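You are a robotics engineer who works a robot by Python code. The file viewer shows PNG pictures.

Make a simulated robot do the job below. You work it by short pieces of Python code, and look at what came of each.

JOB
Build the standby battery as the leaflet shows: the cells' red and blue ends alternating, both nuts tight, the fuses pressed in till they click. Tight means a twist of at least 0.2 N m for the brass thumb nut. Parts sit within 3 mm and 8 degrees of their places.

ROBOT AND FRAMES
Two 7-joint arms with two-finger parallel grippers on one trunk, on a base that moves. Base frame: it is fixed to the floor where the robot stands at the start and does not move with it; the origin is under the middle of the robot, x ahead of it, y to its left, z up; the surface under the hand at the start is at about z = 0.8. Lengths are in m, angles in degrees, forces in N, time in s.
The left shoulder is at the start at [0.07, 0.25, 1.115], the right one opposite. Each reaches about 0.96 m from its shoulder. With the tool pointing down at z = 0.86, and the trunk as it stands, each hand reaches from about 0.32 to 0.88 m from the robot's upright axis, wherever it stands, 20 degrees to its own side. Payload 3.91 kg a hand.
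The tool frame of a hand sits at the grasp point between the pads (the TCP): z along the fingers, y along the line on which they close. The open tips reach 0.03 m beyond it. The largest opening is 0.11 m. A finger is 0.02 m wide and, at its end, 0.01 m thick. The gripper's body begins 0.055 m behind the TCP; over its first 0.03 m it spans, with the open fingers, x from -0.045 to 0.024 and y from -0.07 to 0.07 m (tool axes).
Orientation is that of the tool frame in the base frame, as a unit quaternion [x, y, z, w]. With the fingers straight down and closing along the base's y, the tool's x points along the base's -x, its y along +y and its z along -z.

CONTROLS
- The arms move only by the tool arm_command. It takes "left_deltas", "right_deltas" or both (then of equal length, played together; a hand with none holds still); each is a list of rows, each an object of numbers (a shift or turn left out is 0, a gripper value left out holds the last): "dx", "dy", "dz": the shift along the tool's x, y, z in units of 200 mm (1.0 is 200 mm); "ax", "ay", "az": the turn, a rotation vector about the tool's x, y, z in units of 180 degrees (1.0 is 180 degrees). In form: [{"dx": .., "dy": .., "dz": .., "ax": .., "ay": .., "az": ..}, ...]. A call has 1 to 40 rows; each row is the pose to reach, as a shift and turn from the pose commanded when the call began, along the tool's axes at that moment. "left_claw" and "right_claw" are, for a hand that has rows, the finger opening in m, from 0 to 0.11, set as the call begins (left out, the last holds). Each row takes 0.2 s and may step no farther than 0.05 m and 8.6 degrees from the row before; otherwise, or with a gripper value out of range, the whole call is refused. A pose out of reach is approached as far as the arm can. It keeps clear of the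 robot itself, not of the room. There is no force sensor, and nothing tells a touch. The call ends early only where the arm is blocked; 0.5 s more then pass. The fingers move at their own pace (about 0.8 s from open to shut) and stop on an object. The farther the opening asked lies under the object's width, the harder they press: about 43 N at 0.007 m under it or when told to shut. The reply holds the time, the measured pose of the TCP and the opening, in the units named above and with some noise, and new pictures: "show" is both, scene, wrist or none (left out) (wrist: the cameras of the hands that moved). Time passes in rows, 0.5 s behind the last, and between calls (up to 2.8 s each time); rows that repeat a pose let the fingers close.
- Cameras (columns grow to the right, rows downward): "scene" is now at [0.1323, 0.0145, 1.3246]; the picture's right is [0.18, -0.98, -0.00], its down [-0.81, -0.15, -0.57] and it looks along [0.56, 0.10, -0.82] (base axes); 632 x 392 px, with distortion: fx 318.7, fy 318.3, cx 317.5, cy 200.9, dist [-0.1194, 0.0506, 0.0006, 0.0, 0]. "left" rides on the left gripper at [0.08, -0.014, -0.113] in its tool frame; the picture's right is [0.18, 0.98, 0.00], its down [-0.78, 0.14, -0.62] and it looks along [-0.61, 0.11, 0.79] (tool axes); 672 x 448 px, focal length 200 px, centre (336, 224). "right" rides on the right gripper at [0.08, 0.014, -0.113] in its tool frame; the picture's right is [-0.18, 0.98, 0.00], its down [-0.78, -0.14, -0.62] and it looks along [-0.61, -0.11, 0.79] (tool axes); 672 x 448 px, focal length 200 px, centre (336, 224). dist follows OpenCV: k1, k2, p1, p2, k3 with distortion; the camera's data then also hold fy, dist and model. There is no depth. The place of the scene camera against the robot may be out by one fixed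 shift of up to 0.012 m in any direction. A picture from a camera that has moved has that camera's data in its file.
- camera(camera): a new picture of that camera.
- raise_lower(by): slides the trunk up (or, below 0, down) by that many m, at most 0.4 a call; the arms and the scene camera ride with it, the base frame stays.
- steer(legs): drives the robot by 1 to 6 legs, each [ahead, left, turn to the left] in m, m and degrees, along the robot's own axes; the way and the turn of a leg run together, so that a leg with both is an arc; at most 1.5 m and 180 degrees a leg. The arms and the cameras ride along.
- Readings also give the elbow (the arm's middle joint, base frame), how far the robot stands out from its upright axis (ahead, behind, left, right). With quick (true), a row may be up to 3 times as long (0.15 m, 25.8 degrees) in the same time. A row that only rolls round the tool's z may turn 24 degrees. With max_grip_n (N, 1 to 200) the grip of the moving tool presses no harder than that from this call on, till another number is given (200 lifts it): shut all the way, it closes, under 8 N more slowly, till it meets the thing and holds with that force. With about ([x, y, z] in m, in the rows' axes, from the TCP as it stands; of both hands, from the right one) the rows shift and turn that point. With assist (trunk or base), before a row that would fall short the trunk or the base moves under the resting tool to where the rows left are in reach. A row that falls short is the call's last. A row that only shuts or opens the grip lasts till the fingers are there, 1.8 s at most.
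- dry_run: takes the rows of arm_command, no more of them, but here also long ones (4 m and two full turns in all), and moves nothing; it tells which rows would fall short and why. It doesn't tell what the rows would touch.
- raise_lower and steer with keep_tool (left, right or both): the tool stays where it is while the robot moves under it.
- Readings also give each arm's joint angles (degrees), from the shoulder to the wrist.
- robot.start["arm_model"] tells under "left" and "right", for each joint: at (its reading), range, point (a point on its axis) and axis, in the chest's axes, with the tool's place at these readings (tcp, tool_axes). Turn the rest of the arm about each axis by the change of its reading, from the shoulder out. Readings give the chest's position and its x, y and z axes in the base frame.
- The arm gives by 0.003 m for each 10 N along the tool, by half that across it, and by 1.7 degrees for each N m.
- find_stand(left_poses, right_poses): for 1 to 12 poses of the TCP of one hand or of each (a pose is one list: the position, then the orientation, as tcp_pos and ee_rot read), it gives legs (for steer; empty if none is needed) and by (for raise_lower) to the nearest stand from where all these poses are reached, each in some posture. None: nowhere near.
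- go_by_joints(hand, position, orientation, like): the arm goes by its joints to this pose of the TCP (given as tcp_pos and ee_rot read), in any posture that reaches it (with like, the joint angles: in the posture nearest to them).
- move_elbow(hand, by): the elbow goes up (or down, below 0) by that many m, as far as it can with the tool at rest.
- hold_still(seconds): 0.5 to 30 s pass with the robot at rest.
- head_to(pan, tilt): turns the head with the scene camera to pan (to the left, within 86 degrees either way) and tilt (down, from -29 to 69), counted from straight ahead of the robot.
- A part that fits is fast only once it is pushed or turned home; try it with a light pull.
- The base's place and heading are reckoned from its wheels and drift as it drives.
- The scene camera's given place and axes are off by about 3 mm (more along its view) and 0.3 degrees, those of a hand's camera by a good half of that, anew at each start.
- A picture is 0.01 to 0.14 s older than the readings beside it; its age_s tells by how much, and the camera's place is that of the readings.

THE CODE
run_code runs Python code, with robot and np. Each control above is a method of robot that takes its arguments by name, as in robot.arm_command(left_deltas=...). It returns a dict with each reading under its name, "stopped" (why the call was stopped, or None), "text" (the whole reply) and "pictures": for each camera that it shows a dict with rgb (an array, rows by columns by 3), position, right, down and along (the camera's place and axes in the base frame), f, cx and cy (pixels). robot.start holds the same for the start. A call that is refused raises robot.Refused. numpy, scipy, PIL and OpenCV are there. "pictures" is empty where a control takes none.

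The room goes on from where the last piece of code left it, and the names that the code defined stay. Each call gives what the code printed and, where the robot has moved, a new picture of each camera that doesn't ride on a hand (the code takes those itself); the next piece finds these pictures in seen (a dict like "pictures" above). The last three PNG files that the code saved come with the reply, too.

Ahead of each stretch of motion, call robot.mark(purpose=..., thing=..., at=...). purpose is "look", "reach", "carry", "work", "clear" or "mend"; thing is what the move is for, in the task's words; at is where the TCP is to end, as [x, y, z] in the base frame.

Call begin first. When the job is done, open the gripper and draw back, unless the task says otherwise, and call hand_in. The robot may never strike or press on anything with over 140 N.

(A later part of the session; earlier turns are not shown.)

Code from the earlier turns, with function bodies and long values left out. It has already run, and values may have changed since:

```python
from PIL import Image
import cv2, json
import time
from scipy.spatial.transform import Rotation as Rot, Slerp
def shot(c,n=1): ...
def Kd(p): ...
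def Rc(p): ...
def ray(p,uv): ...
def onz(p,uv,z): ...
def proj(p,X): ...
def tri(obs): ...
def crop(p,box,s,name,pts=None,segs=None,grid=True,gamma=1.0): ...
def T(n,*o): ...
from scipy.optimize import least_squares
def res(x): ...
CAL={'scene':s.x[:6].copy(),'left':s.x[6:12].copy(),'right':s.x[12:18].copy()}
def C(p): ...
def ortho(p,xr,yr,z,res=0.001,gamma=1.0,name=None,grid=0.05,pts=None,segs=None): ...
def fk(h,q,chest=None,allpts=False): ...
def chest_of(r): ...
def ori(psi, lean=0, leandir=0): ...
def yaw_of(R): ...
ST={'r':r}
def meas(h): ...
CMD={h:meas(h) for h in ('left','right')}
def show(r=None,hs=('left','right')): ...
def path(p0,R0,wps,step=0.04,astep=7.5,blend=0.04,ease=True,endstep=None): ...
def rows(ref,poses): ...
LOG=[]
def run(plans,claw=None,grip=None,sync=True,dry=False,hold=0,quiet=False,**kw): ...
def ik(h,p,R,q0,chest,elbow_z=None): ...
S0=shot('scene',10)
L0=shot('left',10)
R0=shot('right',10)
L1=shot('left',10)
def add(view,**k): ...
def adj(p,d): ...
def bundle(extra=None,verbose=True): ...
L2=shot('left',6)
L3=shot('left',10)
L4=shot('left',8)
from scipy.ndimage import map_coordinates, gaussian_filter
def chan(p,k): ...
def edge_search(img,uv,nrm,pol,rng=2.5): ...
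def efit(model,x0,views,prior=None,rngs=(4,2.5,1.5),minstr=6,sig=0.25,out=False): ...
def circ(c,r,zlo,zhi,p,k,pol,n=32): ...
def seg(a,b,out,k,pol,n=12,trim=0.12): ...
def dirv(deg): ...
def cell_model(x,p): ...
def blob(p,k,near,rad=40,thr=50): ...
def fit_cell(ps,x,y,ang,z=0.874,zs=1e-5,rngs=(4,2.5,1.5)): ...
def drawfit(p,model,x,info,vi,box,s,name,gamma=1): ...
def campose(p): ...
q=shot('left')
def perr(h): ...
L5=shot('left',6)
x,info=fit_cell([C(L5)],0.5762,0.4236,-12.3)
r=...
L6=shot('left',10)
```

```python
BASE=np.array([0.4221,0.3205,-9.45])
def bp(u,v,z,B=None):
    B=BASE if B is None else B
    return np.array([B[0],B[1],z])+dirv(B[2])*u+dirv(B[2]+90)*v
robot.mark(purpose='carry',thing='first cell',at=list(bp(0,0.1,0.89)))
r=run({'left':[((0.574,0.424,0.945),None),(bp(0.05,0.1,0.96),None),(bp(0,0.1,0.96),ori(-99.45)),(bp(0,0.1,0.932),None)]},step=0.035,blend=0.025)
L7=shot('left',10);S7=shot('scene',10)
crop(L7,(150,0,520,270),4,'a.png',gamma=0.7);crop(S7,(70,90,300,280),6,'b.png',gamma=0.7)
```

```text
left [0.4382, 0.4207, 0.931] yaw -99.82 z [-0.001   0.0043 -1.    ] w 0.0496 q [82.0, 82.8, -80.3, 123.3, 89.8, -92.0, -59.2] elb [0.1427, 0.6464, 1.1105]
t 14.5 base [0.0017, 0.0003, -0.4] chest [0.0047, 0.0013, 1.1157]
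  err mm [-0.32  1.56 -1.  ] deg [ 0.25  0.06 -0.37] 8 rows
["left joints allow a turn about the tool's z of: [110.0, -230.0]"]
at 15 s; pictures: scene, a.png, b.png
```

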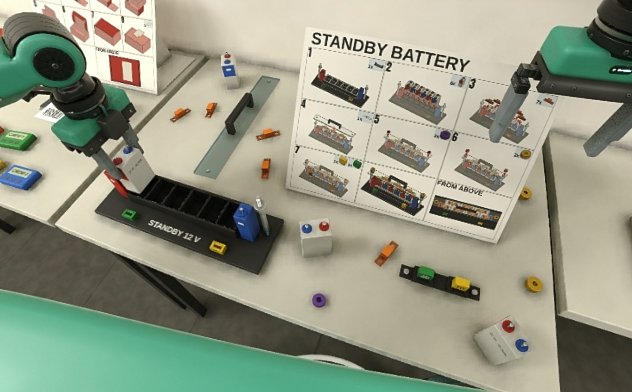

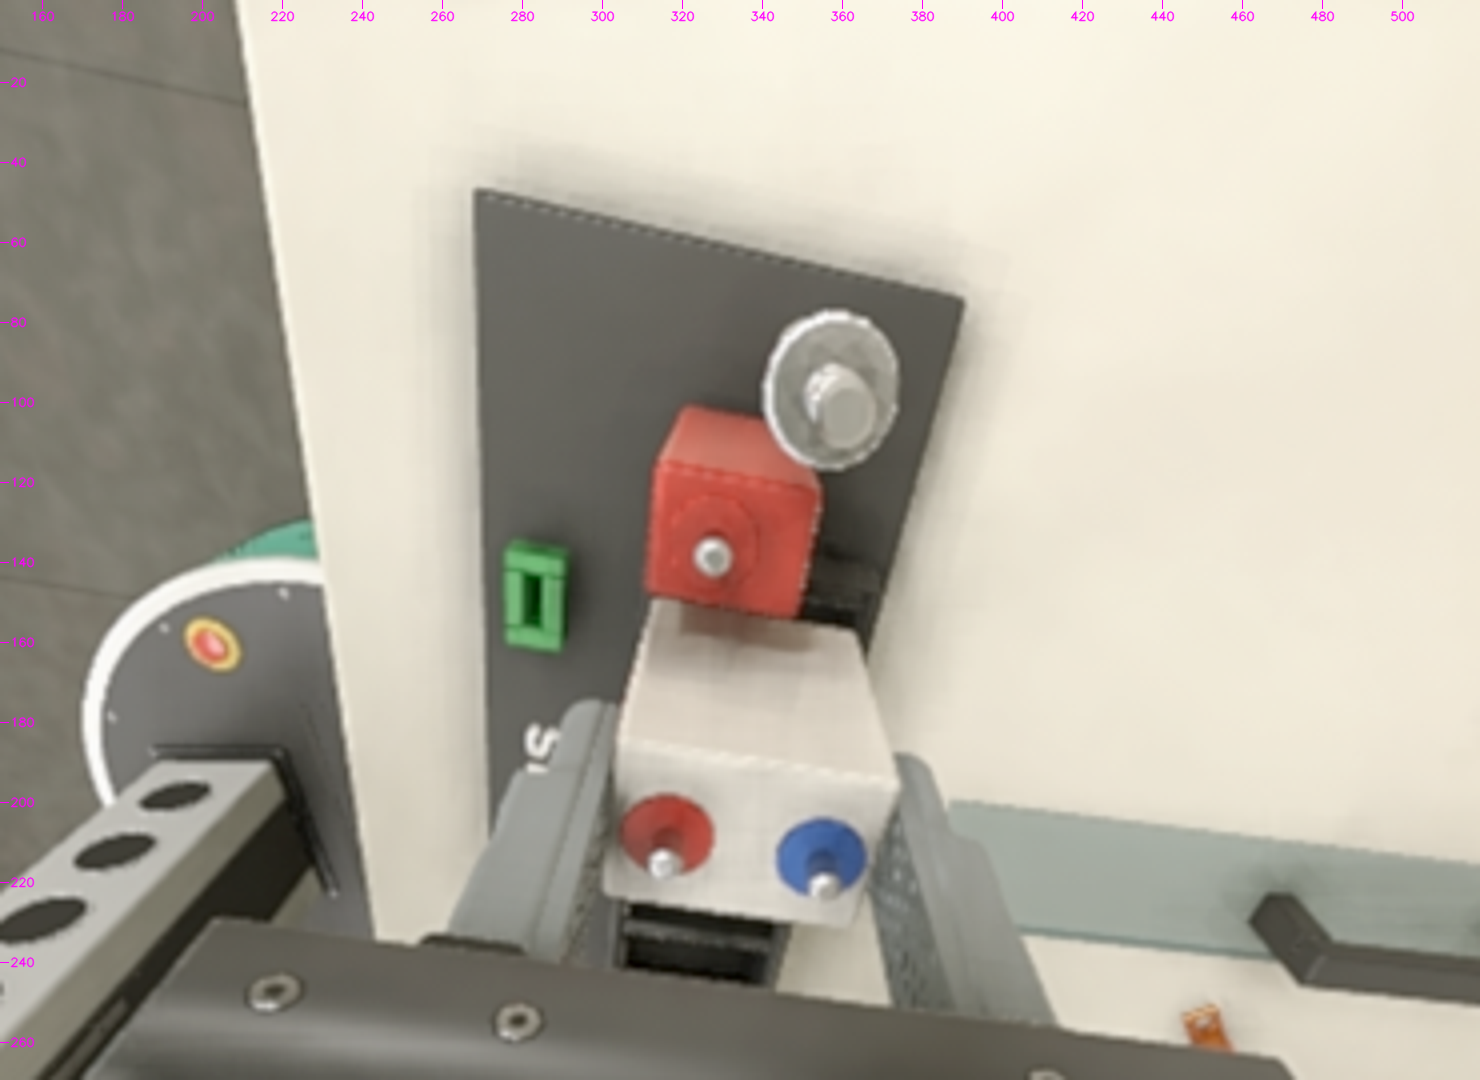

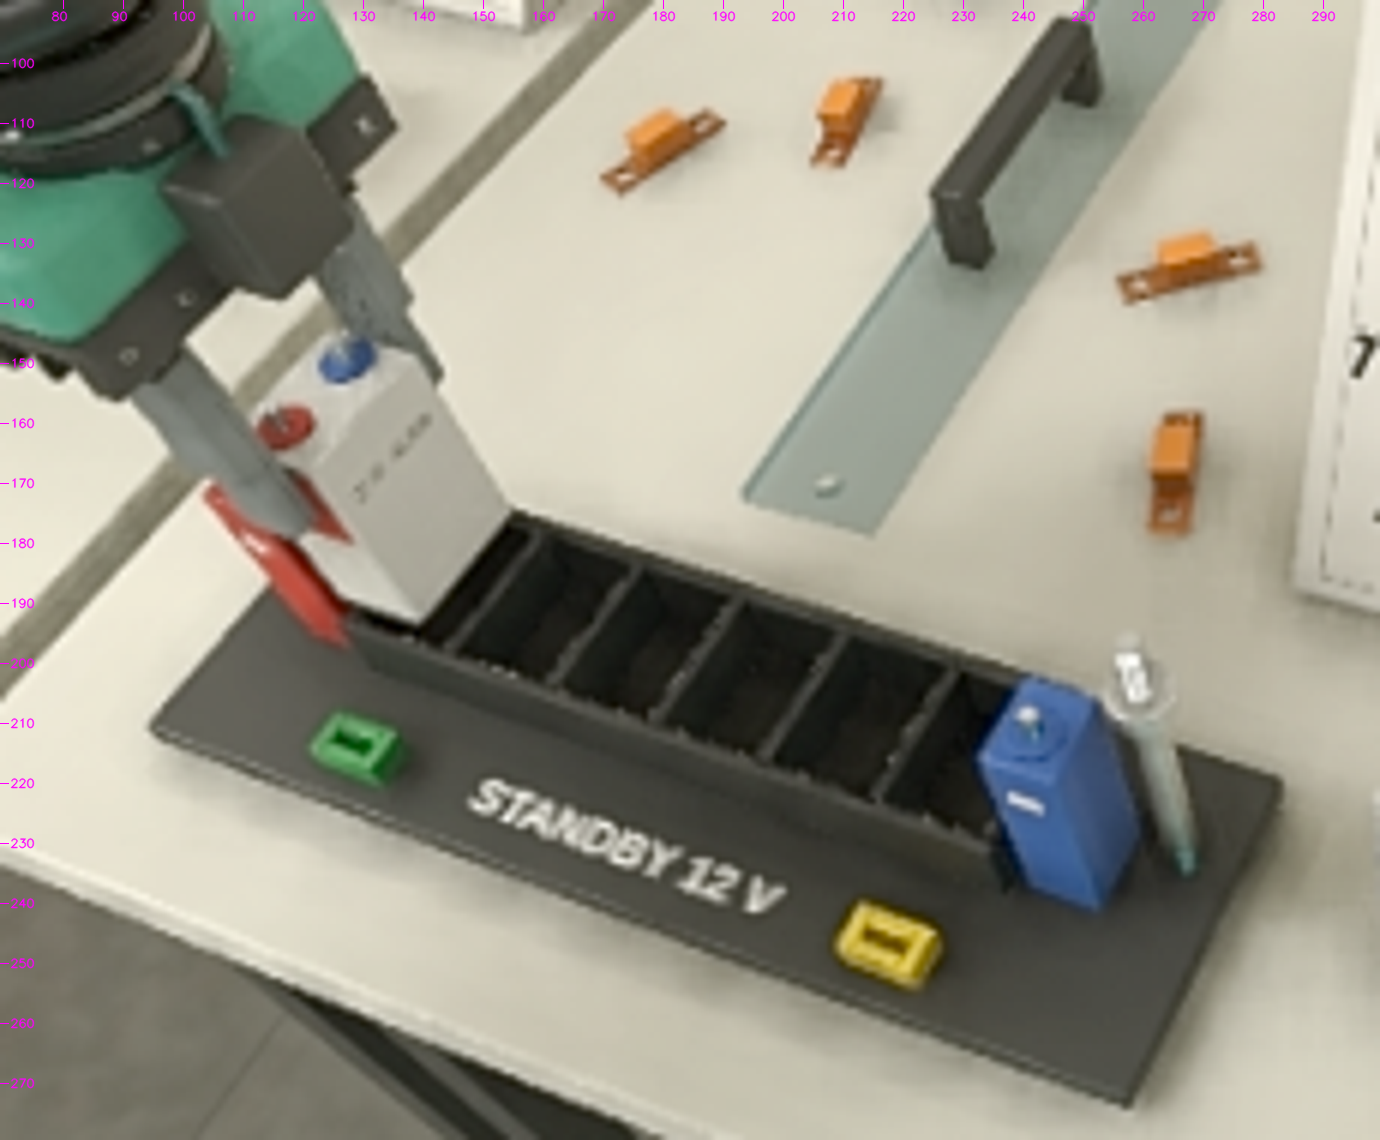

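```python
def orthoB(p,ur,vr,z,res=0.00025,gamma=0.6,name=None,grid=0.01,B=None,segs=None):
    B=BASE if B is None else B
    Rz=Rot.from_euler('z',-B[2],degrees=True).as_matrix()
    q=dict(p);q['position']=Rz@(p['position']-np.r_[B[:2],0])
    for k in ('right','down','along'): q[k]=Rz@p[k]
    return ortho(q,ur,vr,z,res,gamma,name,grid,segs=segs)
a=[orthoB(C(p),(-0.045,0.045),(-0.15,0.15),0.836,res=0.0002,grid=0.02,gamma=0.5) for p in (L0,S0)]
Image.fromarray(np.vstack(a)).save('a.png')
a=[orthoB(C(p),(-0.045,0.045),(0.0,0.15),0.836,res=0.0002,grid=0.02,gamma=0.5) for p in (L1,L4,L3,L7)]
Image.fromarray(np.vstack([np.hstack(a[:2]),np.hstack(a[2:])])).save('b.png')
crop(L4,(60,40,270,230),6,'c.png',gamma=0.6)
```

```text
at 15 s; pictures: a.png, b.png, c.png
```

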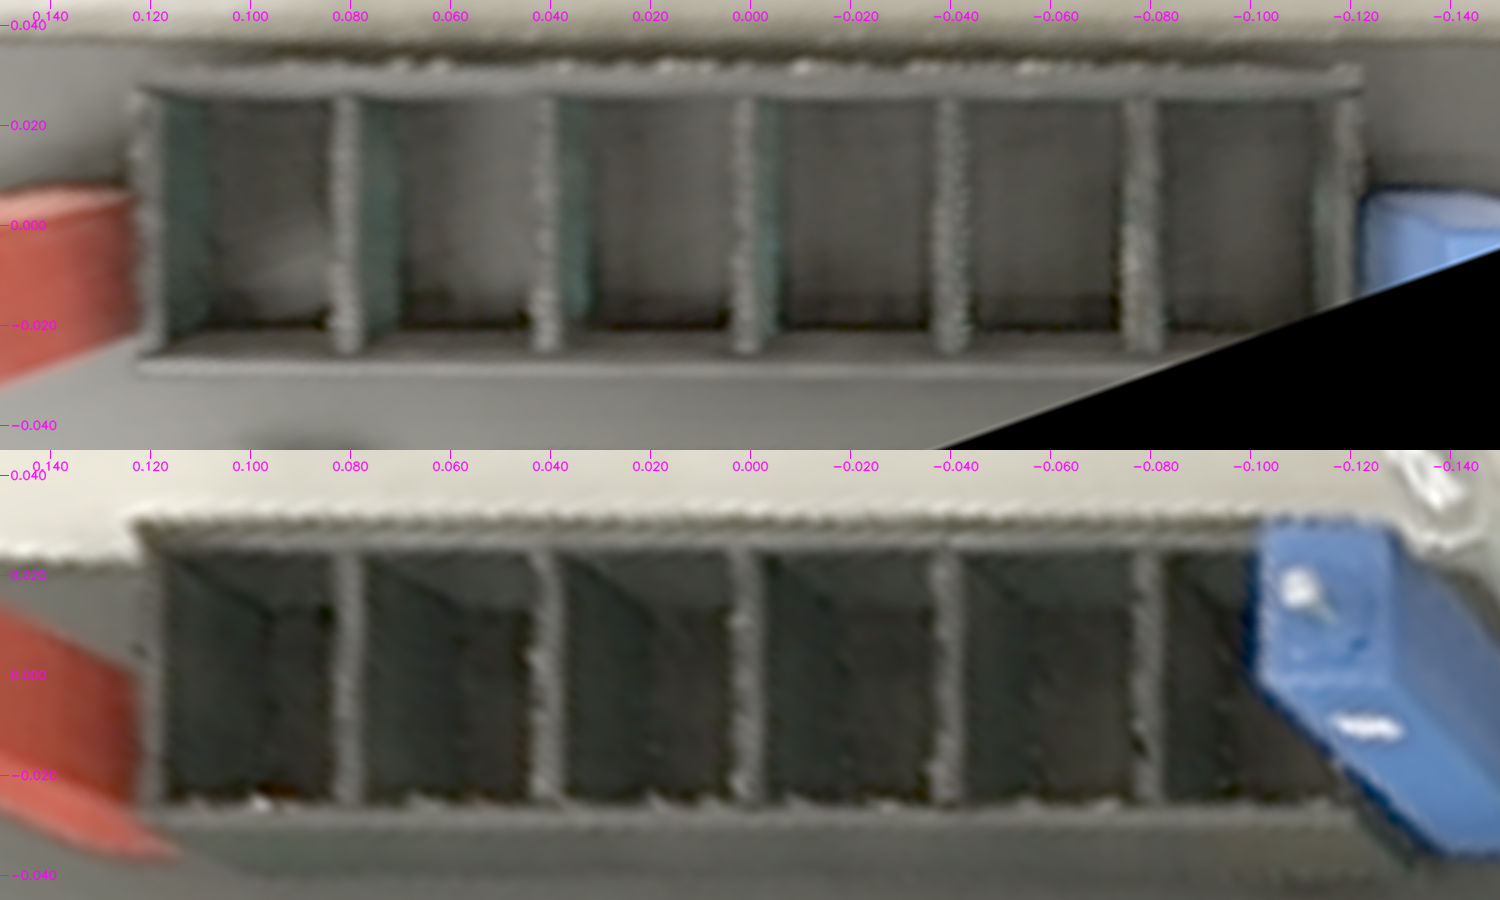

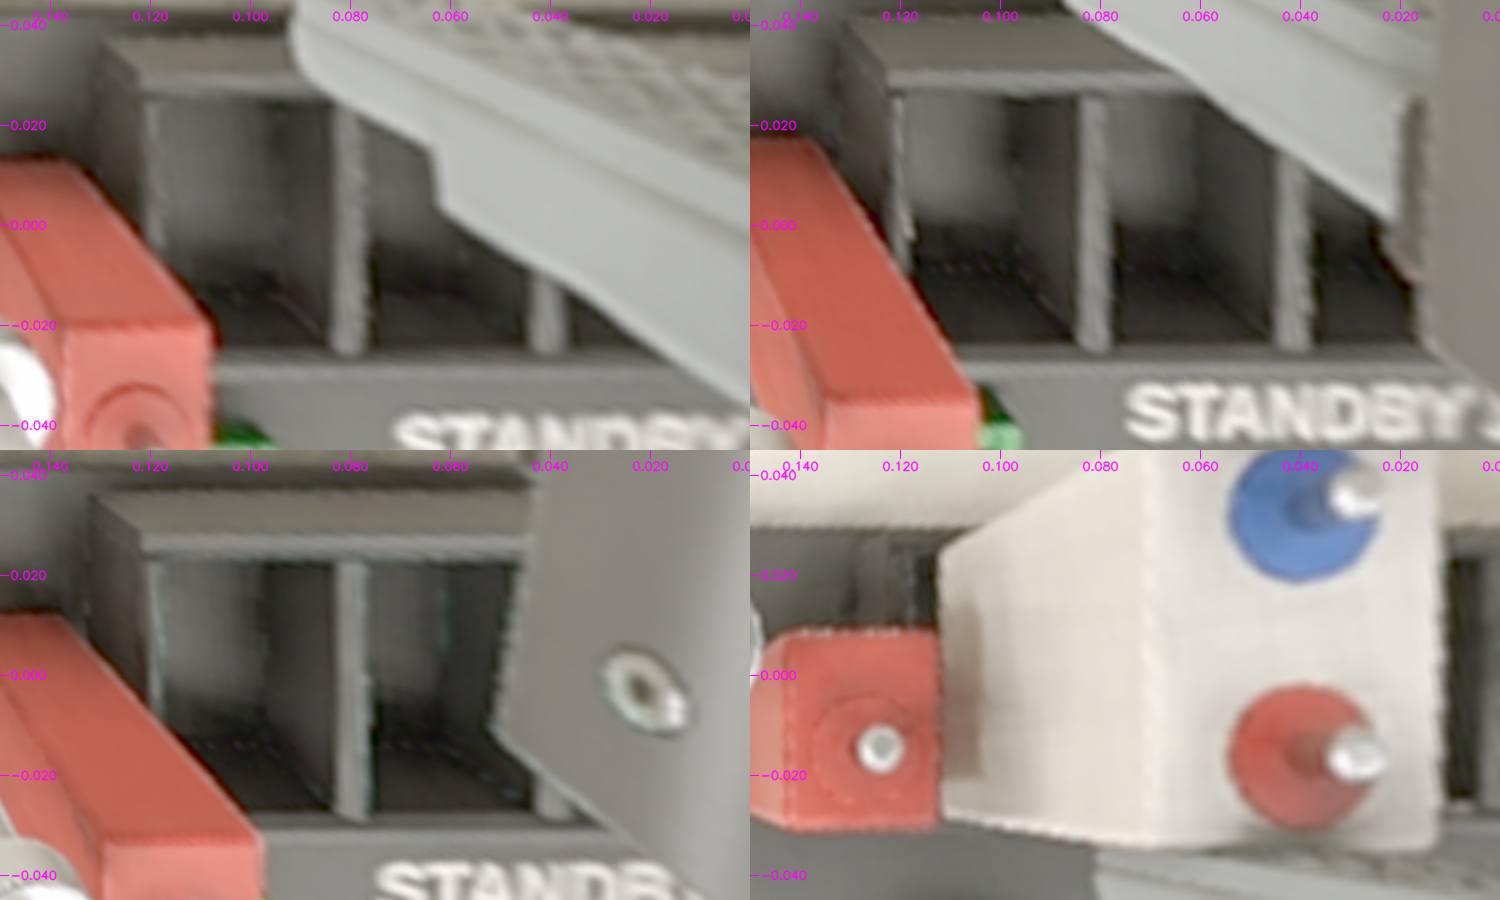

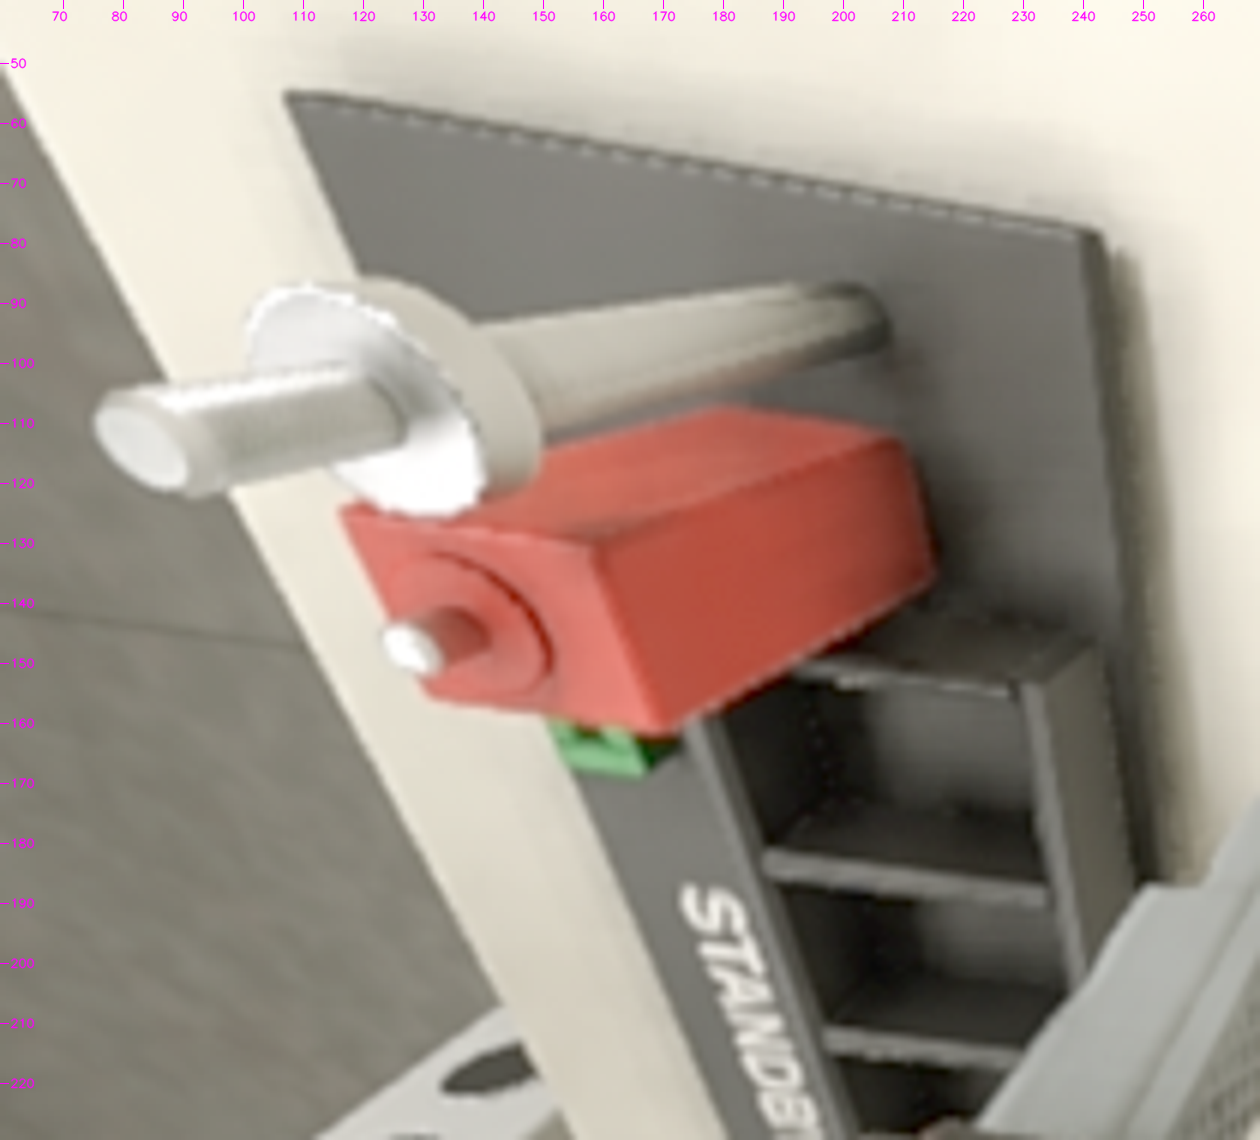

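```python
def mount_from(pairs):
    Rs=[];ts=[]
    for p,r,h in pairs:
        Rt=Rot.from_quat(r[h+'_ee_rot']);Rs.append(Rt.inv()*Rot.from_matrix(Rc(p)));ts.append(Rt.inv().apply(p['position']-np.array(r[h+'_tcp_pos'])))
    Rm=Rot.concatenate(Rs).mean();print(np.array(ts)*1000,[round(np.degrees((x*Rm.inv()).magnitude()),2) for x in Rs])
    return np.mean(ts,0),Rm
rl=[l[2] for l in LOG]
MOUNT={'left':mount_from([(L1,rl[0],'left'),(L4,rl[4],'left'),(L5,rl[5],'left'),(L6,rl[6],'left'),(L7,rl[7],'left')]),'right':mount_from([(R0,rl[0],'right')])}
print(MOUNT['left'][1].as_matrix().T)
for p,w in ((L0,.11),(R0,.11),(L1,.08),(L2,.08),(L3,.05),(L4,.085),(L5,.085),(L6,.05),(L7,.05)): p['w']=w
_shot=shot
def shot(c,n=8):
    p=_shot(c,n)
    if c!='scene': p['w']=ST['r'][c+'_width']
    return p
def tool_of(p):
    """tool pose as the readings have it, from a raw hand picture"""
    t,Rm=MOUNT[p['name']];Rt=Rot.from_matrix(Rc(p))*Rm.inv();return p['position']-Rt.apply(t),Rt
def cam_in_tool(h):
    t,Rm=MOUNT[h];d=CAL[h];return t+Rm.apply(d[:3]),Rm*Rot.from_rotvec(d[3:6])
def toolC(p):
    """tool pose from a calibrated (possibly refined) hand picture"""
    t,Rm=cam_in_tool(p['name']);Rt=Rot.from_matrix(Rc(p))*Rm.inv();return p['position']-Rt.apply(t),Rt
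def hits(o,X,box,margin=0.0,short=0.0015):
    c,R,h=box;h=np.array(h)+margin
    o_=(o-c)@R;d=(X-o)@R;d=np.where(np.abs(d)<1e-12,1e-12,d)
    t1=(-h-o_)/d;t2=(h-o_)/d;tn=np.minimum(t1,t2).max(1);tf=np.maximum(t1,t2).min(1)
    return (tn<tf)&(tf>0)&(tn<1-short/np.linalg.norm(d,axis=1))
def grip_boxes(p):
    if p['name']=='scene': return p.get('occ',[])
    t,Rt=toolC(p);R=Rt.as_matrix();w=p['w']
    bs=[(t+R@[0,0,-0.085],R,[0.025,0.08,0.033])]
    for s in (-1,1): bs+=[(t+R@[0,s*(w/2+0.006),0.015],R,[0.011,0.0075,0.017]),(t+R@[0,s*(w/2+0.009),-0.028],R,[0.012,0.011,0.03])]
    if 'held' in p:
        for c,h in p['held']: bs.append((t+R@c,R,h))
    return bs+p.get('occ',[])
def boxB(B,u0,u1,v0,v1,z0,z1):
    return bp((u0+u1)/2,(v0+v1)/2,(z0+z1)/2,B),Rot.from_euler('z',B[2],degrees=True).as_matrix(),[abs(u1-u0)/2,abs(v1-v0)/2,abs(z1-z0)/2]
def box_sil(box,o,k,pol,sp=0.003,skip_bottom=False,skip_vert=False,trim=0.002,ns=None):
    c,R,h=box;ol=(o-c)@R;out=[]
    for ax in range(3):
        if skip_vert and ax==2: continue
        a,b=[i for i in range(3) if i!=ax]
        for sa in (-1,1):
            for sb in (-1,1):
                if skip_bottom and b==2 and sb==-1: continue
                fa=sa*ol[a]>h[a];fb=sb*ol[b]>h[b]
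                n=ns[ax] if ns else 8
                P0=np.zeros(3);P0[a]=sa*h[a];P0[b]=sb*h[b];P1=P0.copy();P0[ax]=-h[ax]+trim;P1[ax]=h[ax]-trim
                ov=np.zeros(3);ov[a]=sa;ov[b]=sb
                out.append(seg(c+R@P0,c+R@P1,R@ov,k,pol,n=n,trim=0)+(np.full(n,fa!=fb),))
    return out
BM=dict(uf=-0.076,ub=0.036,vl=0.184,zp=0.810,tu0=-0.025,tu1=0.004,tv0=0.128,tv1=0.152,tz=0.886,su=-0.061,sv=0.10,shu=0.007,shv=0.012,sz=0.820,
        stv=0.168,cr=0.011,cz=0.903,zw=0.836,wu=0.030,dw=0.0028,stz=0.925,str_=0.004,pz=0.896)
def base_boxes(m,B):
    bs=dict(plate=boxB(B,m['uf'],m['ub'],-m['vl'],m['vl'],0.8,m['zp']),tray=boxB(B,-m['wu'],m['wu'],-0.122,0.122,m['zp'],m['zw']-0.003))
    for s,n in ((1,'L'),(-1,'R')):
        bs['t'+n]=boxB(B,m['tu0'],m['tu1'],s*m['tv0'],s*m['tv1'],m['zp'],m['tz'])
        bs['s'+n]=boxB(B,m['su']-m['shu'],m['su']+m['shu'],s*m['sv']-m['shv'],s*m['sv']+m['shv'],m['zp'],m['sz'])
        bs['c'+n]=boxB(B,-.0105,.0105,s*m['stv']-.0105,s*m['stv']+.0105,m['cz']-.005,m['cz'])
        bs['st'+n]=boxB(B,-.0045,.0045,s*m['stv']-.0045,s*m['stv']+.0045,m['zp'],m['stz'])
    return bs
def base_curves(m,B,p,vis=False):
    bs=base_boxes(m,B);o=p['position'];cs=[]
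    cs+=[('plate',)+c for c in box_sil(bs['plate'],o,'lum',1,skip_bottom=True,skip_vert=True,ns=(14,40,1))]
    cs+=[('tL',)+c for c in box_sil(bs['tL'],o,'red',-1,ns=(7,6,10))]
    cs+=[('tR',)+c for c in box_sil(bs['tR'],o,'blue',-1,ns=(7,6,10))]
    cs+=[('sL',)+c for c in box_sil(bs['sL'],o,'green',-1,ns=(4,6,2))]
    cs+=[('sR',)+c for c in box_sil(bs['sR'],o,'yellow',-1,ns=(4,6,2))]
    for v in (-0.08,-0.04,0,0.04,0.08):
        for s in (-1,1): cs.append(('div',)+seg(bp(-0.022,v+s*m['dw'],m['zw']-0.002,B),bp(0.022,v+s*m['dw'],m['zw']-0.002,B),s*dirv(B[2]+90),'lum',-1,n=6,trim=0)+(np.ones(6,bool),))
    if not vis: return cs
    gb=grip_boxes(p);out=[]
    for c in cs:
        ok=c[6].copy()
        for n,b in bs.items():
            if n!=c[0]: ok&=~hits(o,c[1],b,margin=0.0015 if n not in('plate','tray') else 0)
        for b in gb: ok&=~hits(o,c[1],b,margin=0.002)
        Xc=(c[1]-o)@Rc(p);ok&=(Xc[:,2]>0.03)&(np.hypot(Xc[:,0],Xc[:,1])<2.1*Xc[:,2])
        out.append(c[:6]+(ok,))
    return out
def measure(p,cs,rng,minstr=6):
    D=[];cache={}
    for ci,c in enumerate(cs):
        nm,X,Xo,Xt,k,pol,ok=c
        if not ok.any(): continue
        if k not in cache: cache[k]=chan(p,k)
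        uv=proj(p,X);tg=proj(p,Xt)-uv;n=np.c_[tg[:,1],-tg[:,0]];n/=np.linalg.norm(n,axis=1)[:,None]+1e-12
        n*=np.sign(np.sum(n*(proj(p,Xo)-uv),1)+1e-12)[:,None]
        ok=ok&(uv[:,0]>3)&(uv[:,0]<p['rgb'].shape[1]-4)&(uv[:,1]>3)&(uv[:,1]<p['rgb'].shape[0]-4)
        if not ok.any(): continue
        d,s=edge_search(cache[k],uv,n,pol,rng)
        g=ok&(s>minstr)&(s>0.4*np.percentile(s[ok],75))
        if g.any(): D.append((ci,g,(uv+n*d[:,None])[g],n[g]))
    return D
def eres(p,cs,D):
    if not D: return np.zeros(0)
    X=np.concatenate([cs[ci][1][g] for ci,g,m,n in D])
    return np.sum((proj(p,X)-np.concatenate([d[2] for d in D]))*np.concatenate([d[3] for d in D]),1)
def move_cam(p,d,pivot=None):
    """rigid shift d[:3] and turn d[3:] (base axes) of a calibrated picture about pivot"""
    q=dict(p);Rr=Rot.from_rotvec(d[3:6]);pv=p['position'] if pivot is None else pivot
    q['position']=pv+Rr.apply(p['position']-pv)+d[:3]
    for k in ('right','down','along'): q[k]=Rr.apply(p[k])
    return q
def wrist_of(p):
    if p['name']=='scene': return p['position']
    t,R=toolC(p);return t+R.apply([0,0,-0.19])
L7['held']=[([0,0,0.04],[0.018,0.026,0.042])]
def drawD(p,cs,D,box,s,name,gamma=0.7):
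    return crop(p,box,s,name,pts=np.concatenate([d[2] for d in D]),segs=[proj(p,cs[d[0]][1][d[1]]) for d in D],gamma=gamma)
views=[C(p) for p in (S0,L0,L1,L4,L5,L7)]
keys=['uf','ub','vl','zp','tu0','tu1','tv0','tv1','tz','su','sv','shu','shv','sz','zw','dw']
x=np.r_[BASE,[BM[k] for k in keys],np.zeros(6*len(views))];x0=x.copy();nk=3+len(keys)
def unpack(x):
    m=dict(BM);m.update(zip(keys,x[3:nk]))
    return m,x[:3],[move_cam(p,x[nk+6*i:nk+6*i+6],wrist_of(p)) for i,p in enumerate(views)]
t0=time.time()
for rng in (4,2.5,1.5):
    m,B,ps=unpack(x);Ds=[measure(p,base_curves(m,B,p,True),rng) for p in ps]
    def res(x):
        m,B,ps=unpack(x);r=[eres(p,base_curves(m,B,p),D)/0.3 for p,D in zip(ps,Ds)]
        d=x[nk:].reshape(-1,6)
        r+=[(d[:,:3]/0.0006).ravel(),(d[:,3:]/np.radians(0.15)).ravel(),(x[3:nk]-x0[3:nk])/0.003,[(m['tv0']+m['tv1']-0.28)/0.0003,(m['ub']-0.036)/0.0005]]
        return np.concatenate(r)
    s=least_squares(res,x,loss='soft_l1',x_scale='jac',max_nfev=8);x=s.x
    print(s.cost,len(s.fun),time.time()-t0)
m,B,ps=unpack(x);print(B,{k:round(m[k],4) for k in keys});d=x[nk:].reshape(-1,6);print(np.c_[d[:,:3]*1000,np.degrees(d[:,3:])])
drawD(ps[5],base_curves(m,B,ps[5]),Ds[5],(240,30,420,250),5,'a.png');drawD(ps[3],base_curves(m,B,ps[3]),Ds[3],(60,40,270,240),5,'b.png');drawD(ps[0],base_curves(m,B,ps[0]),Ds[0],(80,130,300,290),6,'c.png')
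```

```text
[[  80.4803  -12.6513 -112.6209]
 [  81.3599  -14.7817 -113.0743]
 [  80.8375  -15.326  -113.508 ]
 [  80.8005  -15.2946 -113.5134]
 [  79.7929  -15.0423 -112.3468]] [0.09, 0.24, 0.19, 0.17, 0.08]
[[  79.1      14.0748 -112.6284]] [0.0]
[[ 0.1788  0.9839 -0.    ]
 [-0.7753  0.1409 -0.6157]
 [-0.6058  0.1101  0.788 ]]
437.6029376606703 661 13.720245361328125
290.39240390449953 663 26.351988554000854
265.76093035368274 663 34.56770372390747
[ 0.4214  0.3215 -9.3857] {'uf': -0.0766, 'ub': 0.036, 'vl': 0.1839, 'zp': 0.8116, 'tu0': -0.0259, 'tu1': 0.0034, 'tv0': 0.1282, 'tv1': 0.1515, 'tz': 0.8855, 'su': -0.0606, 'sv': 0.0999, 'shu': 0.0068, 'shv': 0.012, 'sz': 0.8238, 'zw': 0.8379, 'dw': 0.0024}
[[-0.5628 -0.1292  0.2295  0.0855  0.1133 -0.0283]
 [-2.2952 -0.2194 -0.3234  0.0572 -0.0724  0.0131]
 [ 0.1368  0.6809 -0.3733  0.0756  0.2371  0.0347]
 [-0.1211  0.8399  1.3678  0.0149  0.1901  0.0498]
 [ 2.4757 -0.3903  0.1443  0.2068  0.2974  0.1072]
 [ 0.5205 -0.3149 -0.8811  0.1178  0.1183  0.0169]]
at 15 s; pictures: a.png, b.png, c.png
```

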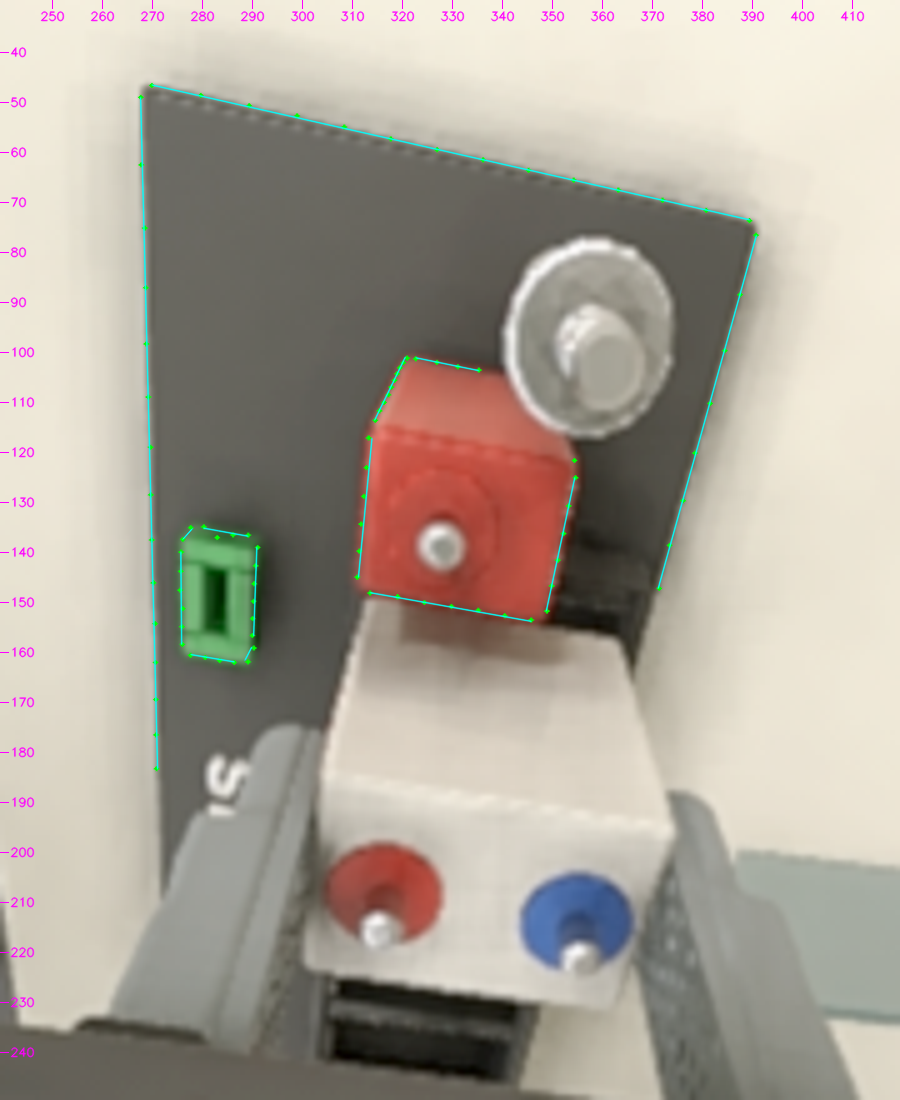

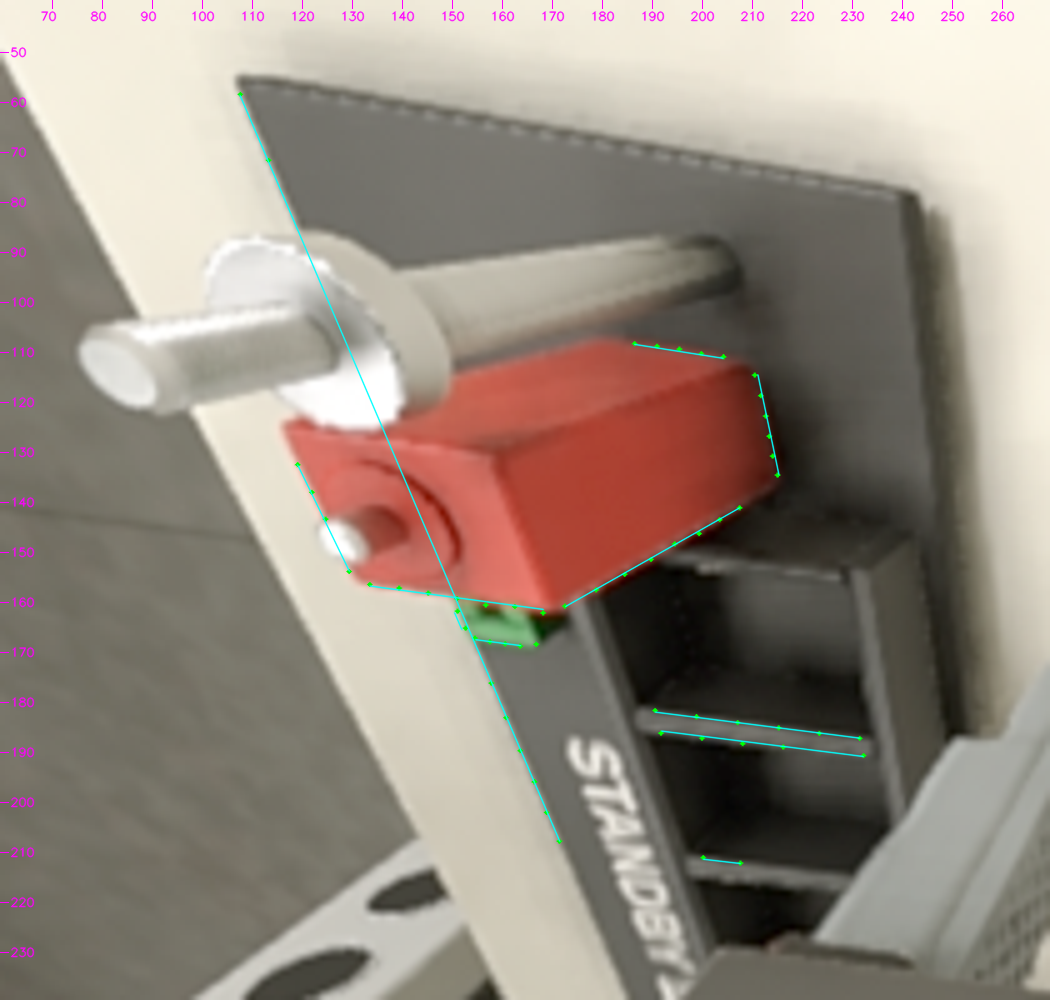

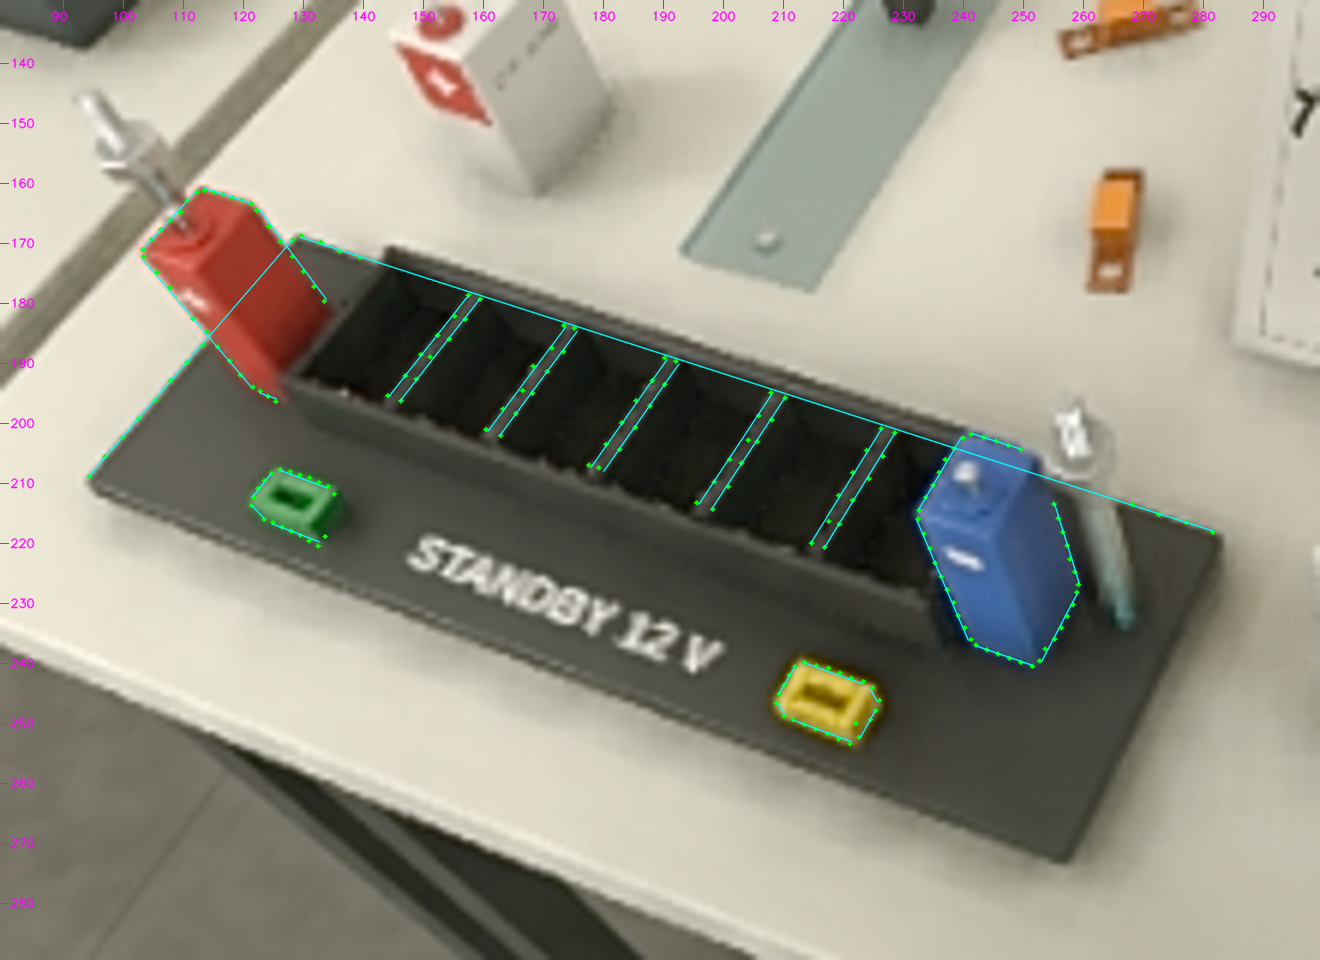

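```python
BM.update({k:m[k] for k in keys});BASE=B.copy()
for nm,p,raw,rr in zip(['L0','L1','L4','L5','L7'],ps[1:],(L0,L1,L4,L5,L7),(rl[0],rl[0],rl[4],rl[5],rl[7])):
    if nm=='L0': rr={'left_tcp_pos':[0.5313,0.2833,1.1311],'left_ee_rot':[0,1,-.001,-.001],'left_joint angles':[98.4,51.5,-68.7,104.8,103.1,-115.3,57.2],'chest position':[0.0051,0.0002,1.1145],'chest axes':[[1.0,0.0,-0.0037],[0.0,1.0,-0.0002],[0.0037,0.0002,1.0]]}
    t,R=toolC(p);t2,R2=tool_of(raw);t3=np.array(rr['left_tcp_pos']);R3=Rot.from_quat(rr['left_ee_rot']);t4,R4=fk('left',rr['left_joint angles'],chest_of(rr))
    print(nm,'vis-cam',np.round((t-t2)*1000,1),np.round(np.degrees((R*R2.inv()).as_rotvec()),2),'vis-tcp',np.round((t-t3)*1000,1),np.round(np.degrees((R*R3.inv()).as_rotvec()),2),'fk-cam',np.round((t4-t2)*1000,1),'fk-tcp',np.round((t4-t3)*1000,1))
def toolview(p):
    """the picture with the camera placed in a frame fixed to the tool (TCP at the origin, as at yaw -90: X=tool y, Y=tool x, Z up)"""
    t,Rm=cam_in_tool(p['name']);q=C(p);F=ori(-90)
    q['position']=F.apply(t);q['right'],q['down'],q['along']=(F*Rm).as_matrix().T;return q
for p in (L6,L7):
    fit_cell([toolview(p)],0,0,0,z=-0.0066,zs=.01)
print(toolview(L7)['position'])
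for p,n in ((ps[5],'L7'),):
    x,info=fit_cell([p],0.437,0.421,-9.5,z=0.924,zs=0.01)
    d=np.r_[x[:2]-BASE[:2],0];print('u,v',d@dirv(BASE[2]),d@dirv(BASE[2]+90))
x,info=fit_cell([ps[5],C(S7)],0.437,0.421,-9.5,z=0.924,zs=0.01);d=np.r_[x[:2]-BASE[:2],0];print('u,v',d@dirv(BASE[2]),d@dirv(BASE[2]+90))
```

```text
L0 vis-cam [-2.1 -0.  -0.3] [ 0.06 -0.07  0.01] vis-tcp [-3.   0.6 -0.5] [ 0.18 -0.04 -0.02] fk-cam [-3.2 -1.4  1.8] fk-tcp [-4.2 -0.9  1.6]
L1 vis-cam [-0.6  0.9 -0.4] [0.08 0.24 0.03] vis-tcp [ 1.4  0.3 -0.8] [0.08 0.17 0.09] fk-cam [-3.5  0.7  2.9] fk-tcp [-1.4  0.1  2.5]
L4 vis-cam [-0.8  0.9  1.4] [0.01 0.19 0.05] vis-tcp [-0.4  1.9  1.2] [0.17 0.02 0.1 ] fk-cam [-2.3  1.6  3.1] fk-tcp [-1.9  2.7  3. ]
L5 vis-cam [1.5 0.3 0.1] [0.21 0.3  0.11] vis-tcp [0.4 0.5 0.8] [0.13 0.44 0.02] fk-cam [-0.2  0.5  2. ] fk-tcp [-1.3  0.6  2.6]
L7 vis-cam [ 0.1  0.1 -0.9] [0.12 0.12 0.02] vis-tcp [-0.3 -0.7 -1.5] [0.1  0.08 0.08] fk-cam [-1.8  1.   2.3] fk-tcp [-2.2  0.2  1.6]
cell [-0.0014 -0.0013  0.1751 -0.0068  0.0081] 54 0.08
cell [-0.0014 -0.0012  0.0957 -0.0067  0.0081] 53 0.07
[-0.0163  0.0795  0.1129]
cell [ 0.4363  0.419  -9.5344  0.9227  0.0081] 54 0.08
u,v -0.0011782111374458199 0.09865650235821855
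cell [ 0.4363  0.4199 -9.6356  0.9241  0.008 ] 102 0.25
u,v -0.0012793550427963158 0.09958497064151832
at 15 s; pictures: none, as the robot has not moved
```

```python
def toB(X,B=None):
    B=BASE if B is None else B
    d=np.array(X)-np.r_[B[:2],0];return np.array([d@dirv(B[2]),d@dirv(B[2]+90),d[2]])
for nm,o in dict(post=[(ps[5],(327.7,138.7)),(ps[3],(128,147.5)),(ps[2],(203.7,141.6)),(ps[1],(472,81.2))],
                 stud=[(ps[5],(360.7,102.7)),(ps[3],(82.7,114)),(ps[2],(192.8,116.3))],
                 collar=[(ps[5],(357.3,97)),(ps[2],(207.3,110.6))]).items():
    X,e=tri(o);print(nm,toB(X),e)
a=[orthoB(p,(-0.04,0.04),(0.0,0.15),0.837,res=0.0002,grid=0.02,gamma=0.5,segs=[[(-.025,.116),(.025,.116),(.025,.084),(-.025,.084),(-.025,.116)]]) for p in (ps[1],ps[2],ps[3],ps[4])]
Image.fromarray(np.vstack([np.hstack(a[:2]),np.hstack(a[2:])])).save('b.png')
```

```text
post [-0.0145  0.1397  0.8958] [array([-0.3, -0.2]), array([0.5, 0.1]), array([0.1, 0.3]), array([0.1, 0.1])]
stud [-0.0004  0.1678  0.9253] [array([ 0.3, -0.5]), array([ 1. , -0.1]), array([-0.6,  0.4])]
collar [-0.0005  0.1682  0.9031] [array([ 0. , -0.4]), array([0.1, 0.3])]
at 15 s; pictures: b.png
```

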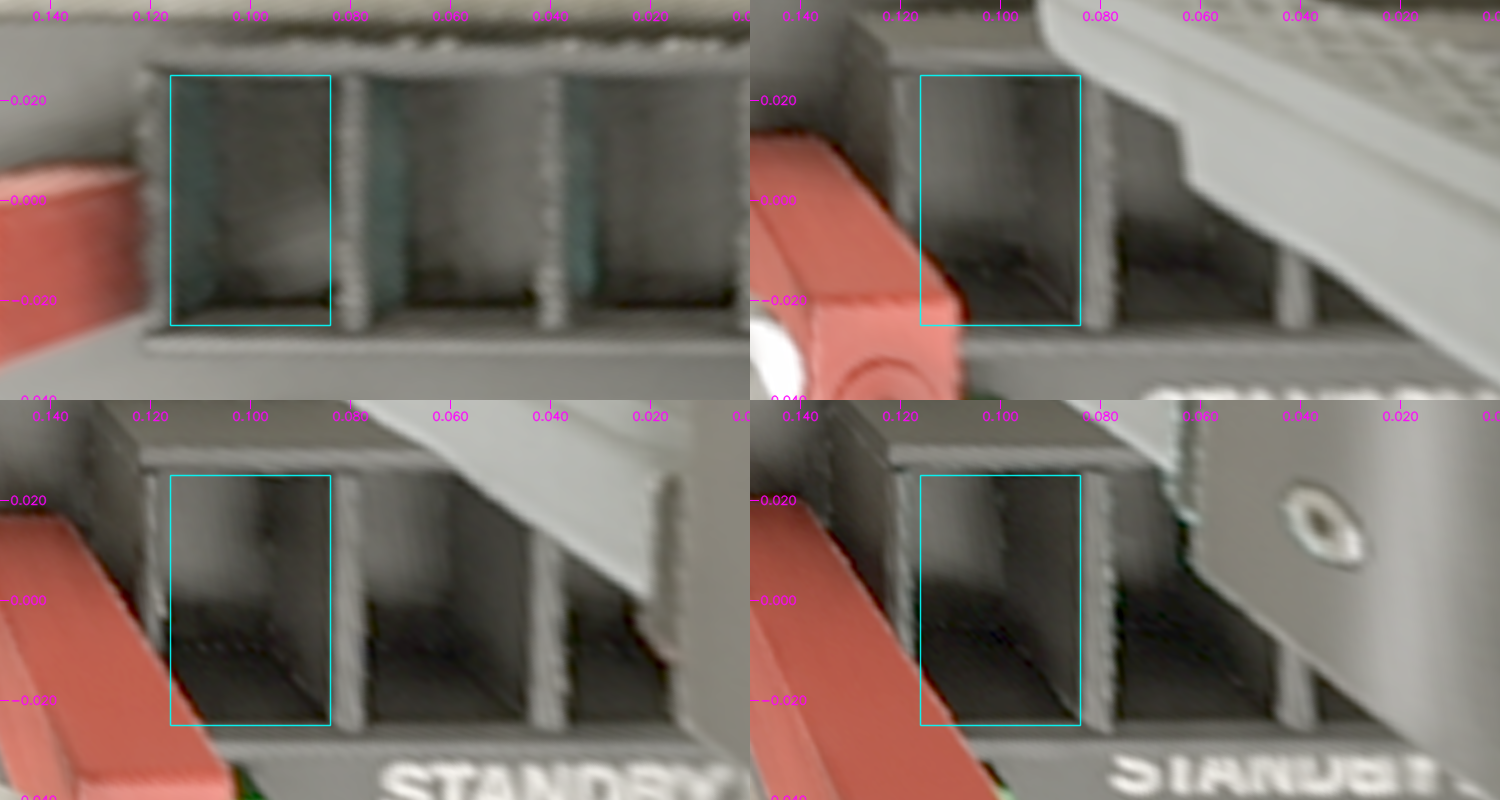

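```python
for k in ('uf','ub','tu0','tu1','su'): BM[k]+=0.0004
BASE[:2]-=0.0004*dirv(BASE[2])[:2]
CAL['left'][:3]+=MOUNT['left'][1].inv().apply([0,0.0014,0])
def locate(raw,sp=0.0015,sr=0.25,rngs=(4,2.5,1.5),draw=None,box=None,curves=None,verbose=True):
    """refine a picture's pose against the base model"""
    p0=C(raw);pv=wrist_of(p0);d=np.zeros(6)
    curves=curves or (lambda p:base_curves(BM,BASE,p,True))
    for rng in rngs:
        p=move_cam(p0,d,pv);cs=curves(p);D=measure(p,cs,rng)
        s=least_squares(lambda d:np.r_[eres(move_cam(p0,d,pv),cs,D)/0.35,d[:3]/sp,d[3:]/np.radians(sr)],d,loss='soft_l1',x_scale=[1e-3]*6);d=s.x
    p=move_cam(p0,d,pv);e=eres(p,cs,D)
    if verbose: print('locate',np.round(d[:3]*1000,1),np.round(np.degrees(d[3:]),2),len(e),'med',np.round(np.median(np.abs(e)),2))
    if draw: drawD(p,cs,D,box or (200,10,500,250),4,draw)
    return p
def nudge(h,steps,dyaw=0,**kw):
    """steps: cumulative (du,dv,dz) in the battery's axes from the commanded pose"""
    p,R=CMD[h];R2=Rot.from_euler('z',dyaw,degrees=True)*R
    return run({h:[(p+dirv(BASE[2])*s[0]+dirv(BASE[2]+90)*s[1]+np.array([0,0,s[2]]),R2) for s in steps]},sync=False,**kw)
HELD_CELL=[([0,0,0.04],[0.018,0.026,0.042])]
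def cell_now(h,zt=-0.0066,draw=None,flip=False):
    raw=shot(h,10);raw['held']=HELD_CELL;p=locate(raw,draw=draw)
    t,R=toolC(p);a=yaw_of(R)+90+(180 if flip else 0)
    tv=toolview(raw);xt,_=efit(cell_model,[0,0,180 if flip else 0,zt,0.008],[tv],prior=lambda v:np.array([(v[3]-zt)/0.0004]))
    top=t+(R*ori(-90).inv()).apply([xt[0],xt[1],xt[3]]);bot=top+R.apply([0,0,0.074])
    yaw=(yaw_of(R)+90+xt[2]-BASE[2]+90)%180-90
    print('in hand',np.round(xt[[0,1,3]]*1000,2),round(xt[2],2),'top',toB(top),'bottom',toB(bot),'yaw',round(yaw,2))
    return toB(top),toB(bot),yaw,p
r=nudge('left',[(0.0008,0.0006,-0.006),(0.0008,0.0006,-0.020)],dyaw=0.2,step=0.01)
top,bot,yw,p=cell_now('left',draw='a.png')
```

```text
left [0.4393, 0.4212, 0.9115] yaw -99.49 z [ 0.  0. -1.] w 0.0496 q [80.0, 82.8, -81.4, 123.0, 88.1, -89.6, -59.2] elb [0.1385, 0.6421, 1.1078]
t 15.6 base [0.0017, 0.0003, -0.4] chest [0.0046, 0.0011, 1.1157]
  err mm [-0.11  1.6  -0.5 ] deg [ 0.    0.   -0.24] 4 rows
["left joints allow a turn about the tool's z of: [110.0, -230.0]"]
locate [-1.  -0.  -0.2] [0.19 0.15 0.11] 93 med 0.15
in hand [-0.04 -1.18 -6.66] 0.12 top [0.0008 0.0998 0.9046] bottom [0.0004 0.1    0.8306] yaw 0.26
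at 16 s; pictures: scene, a.png
```

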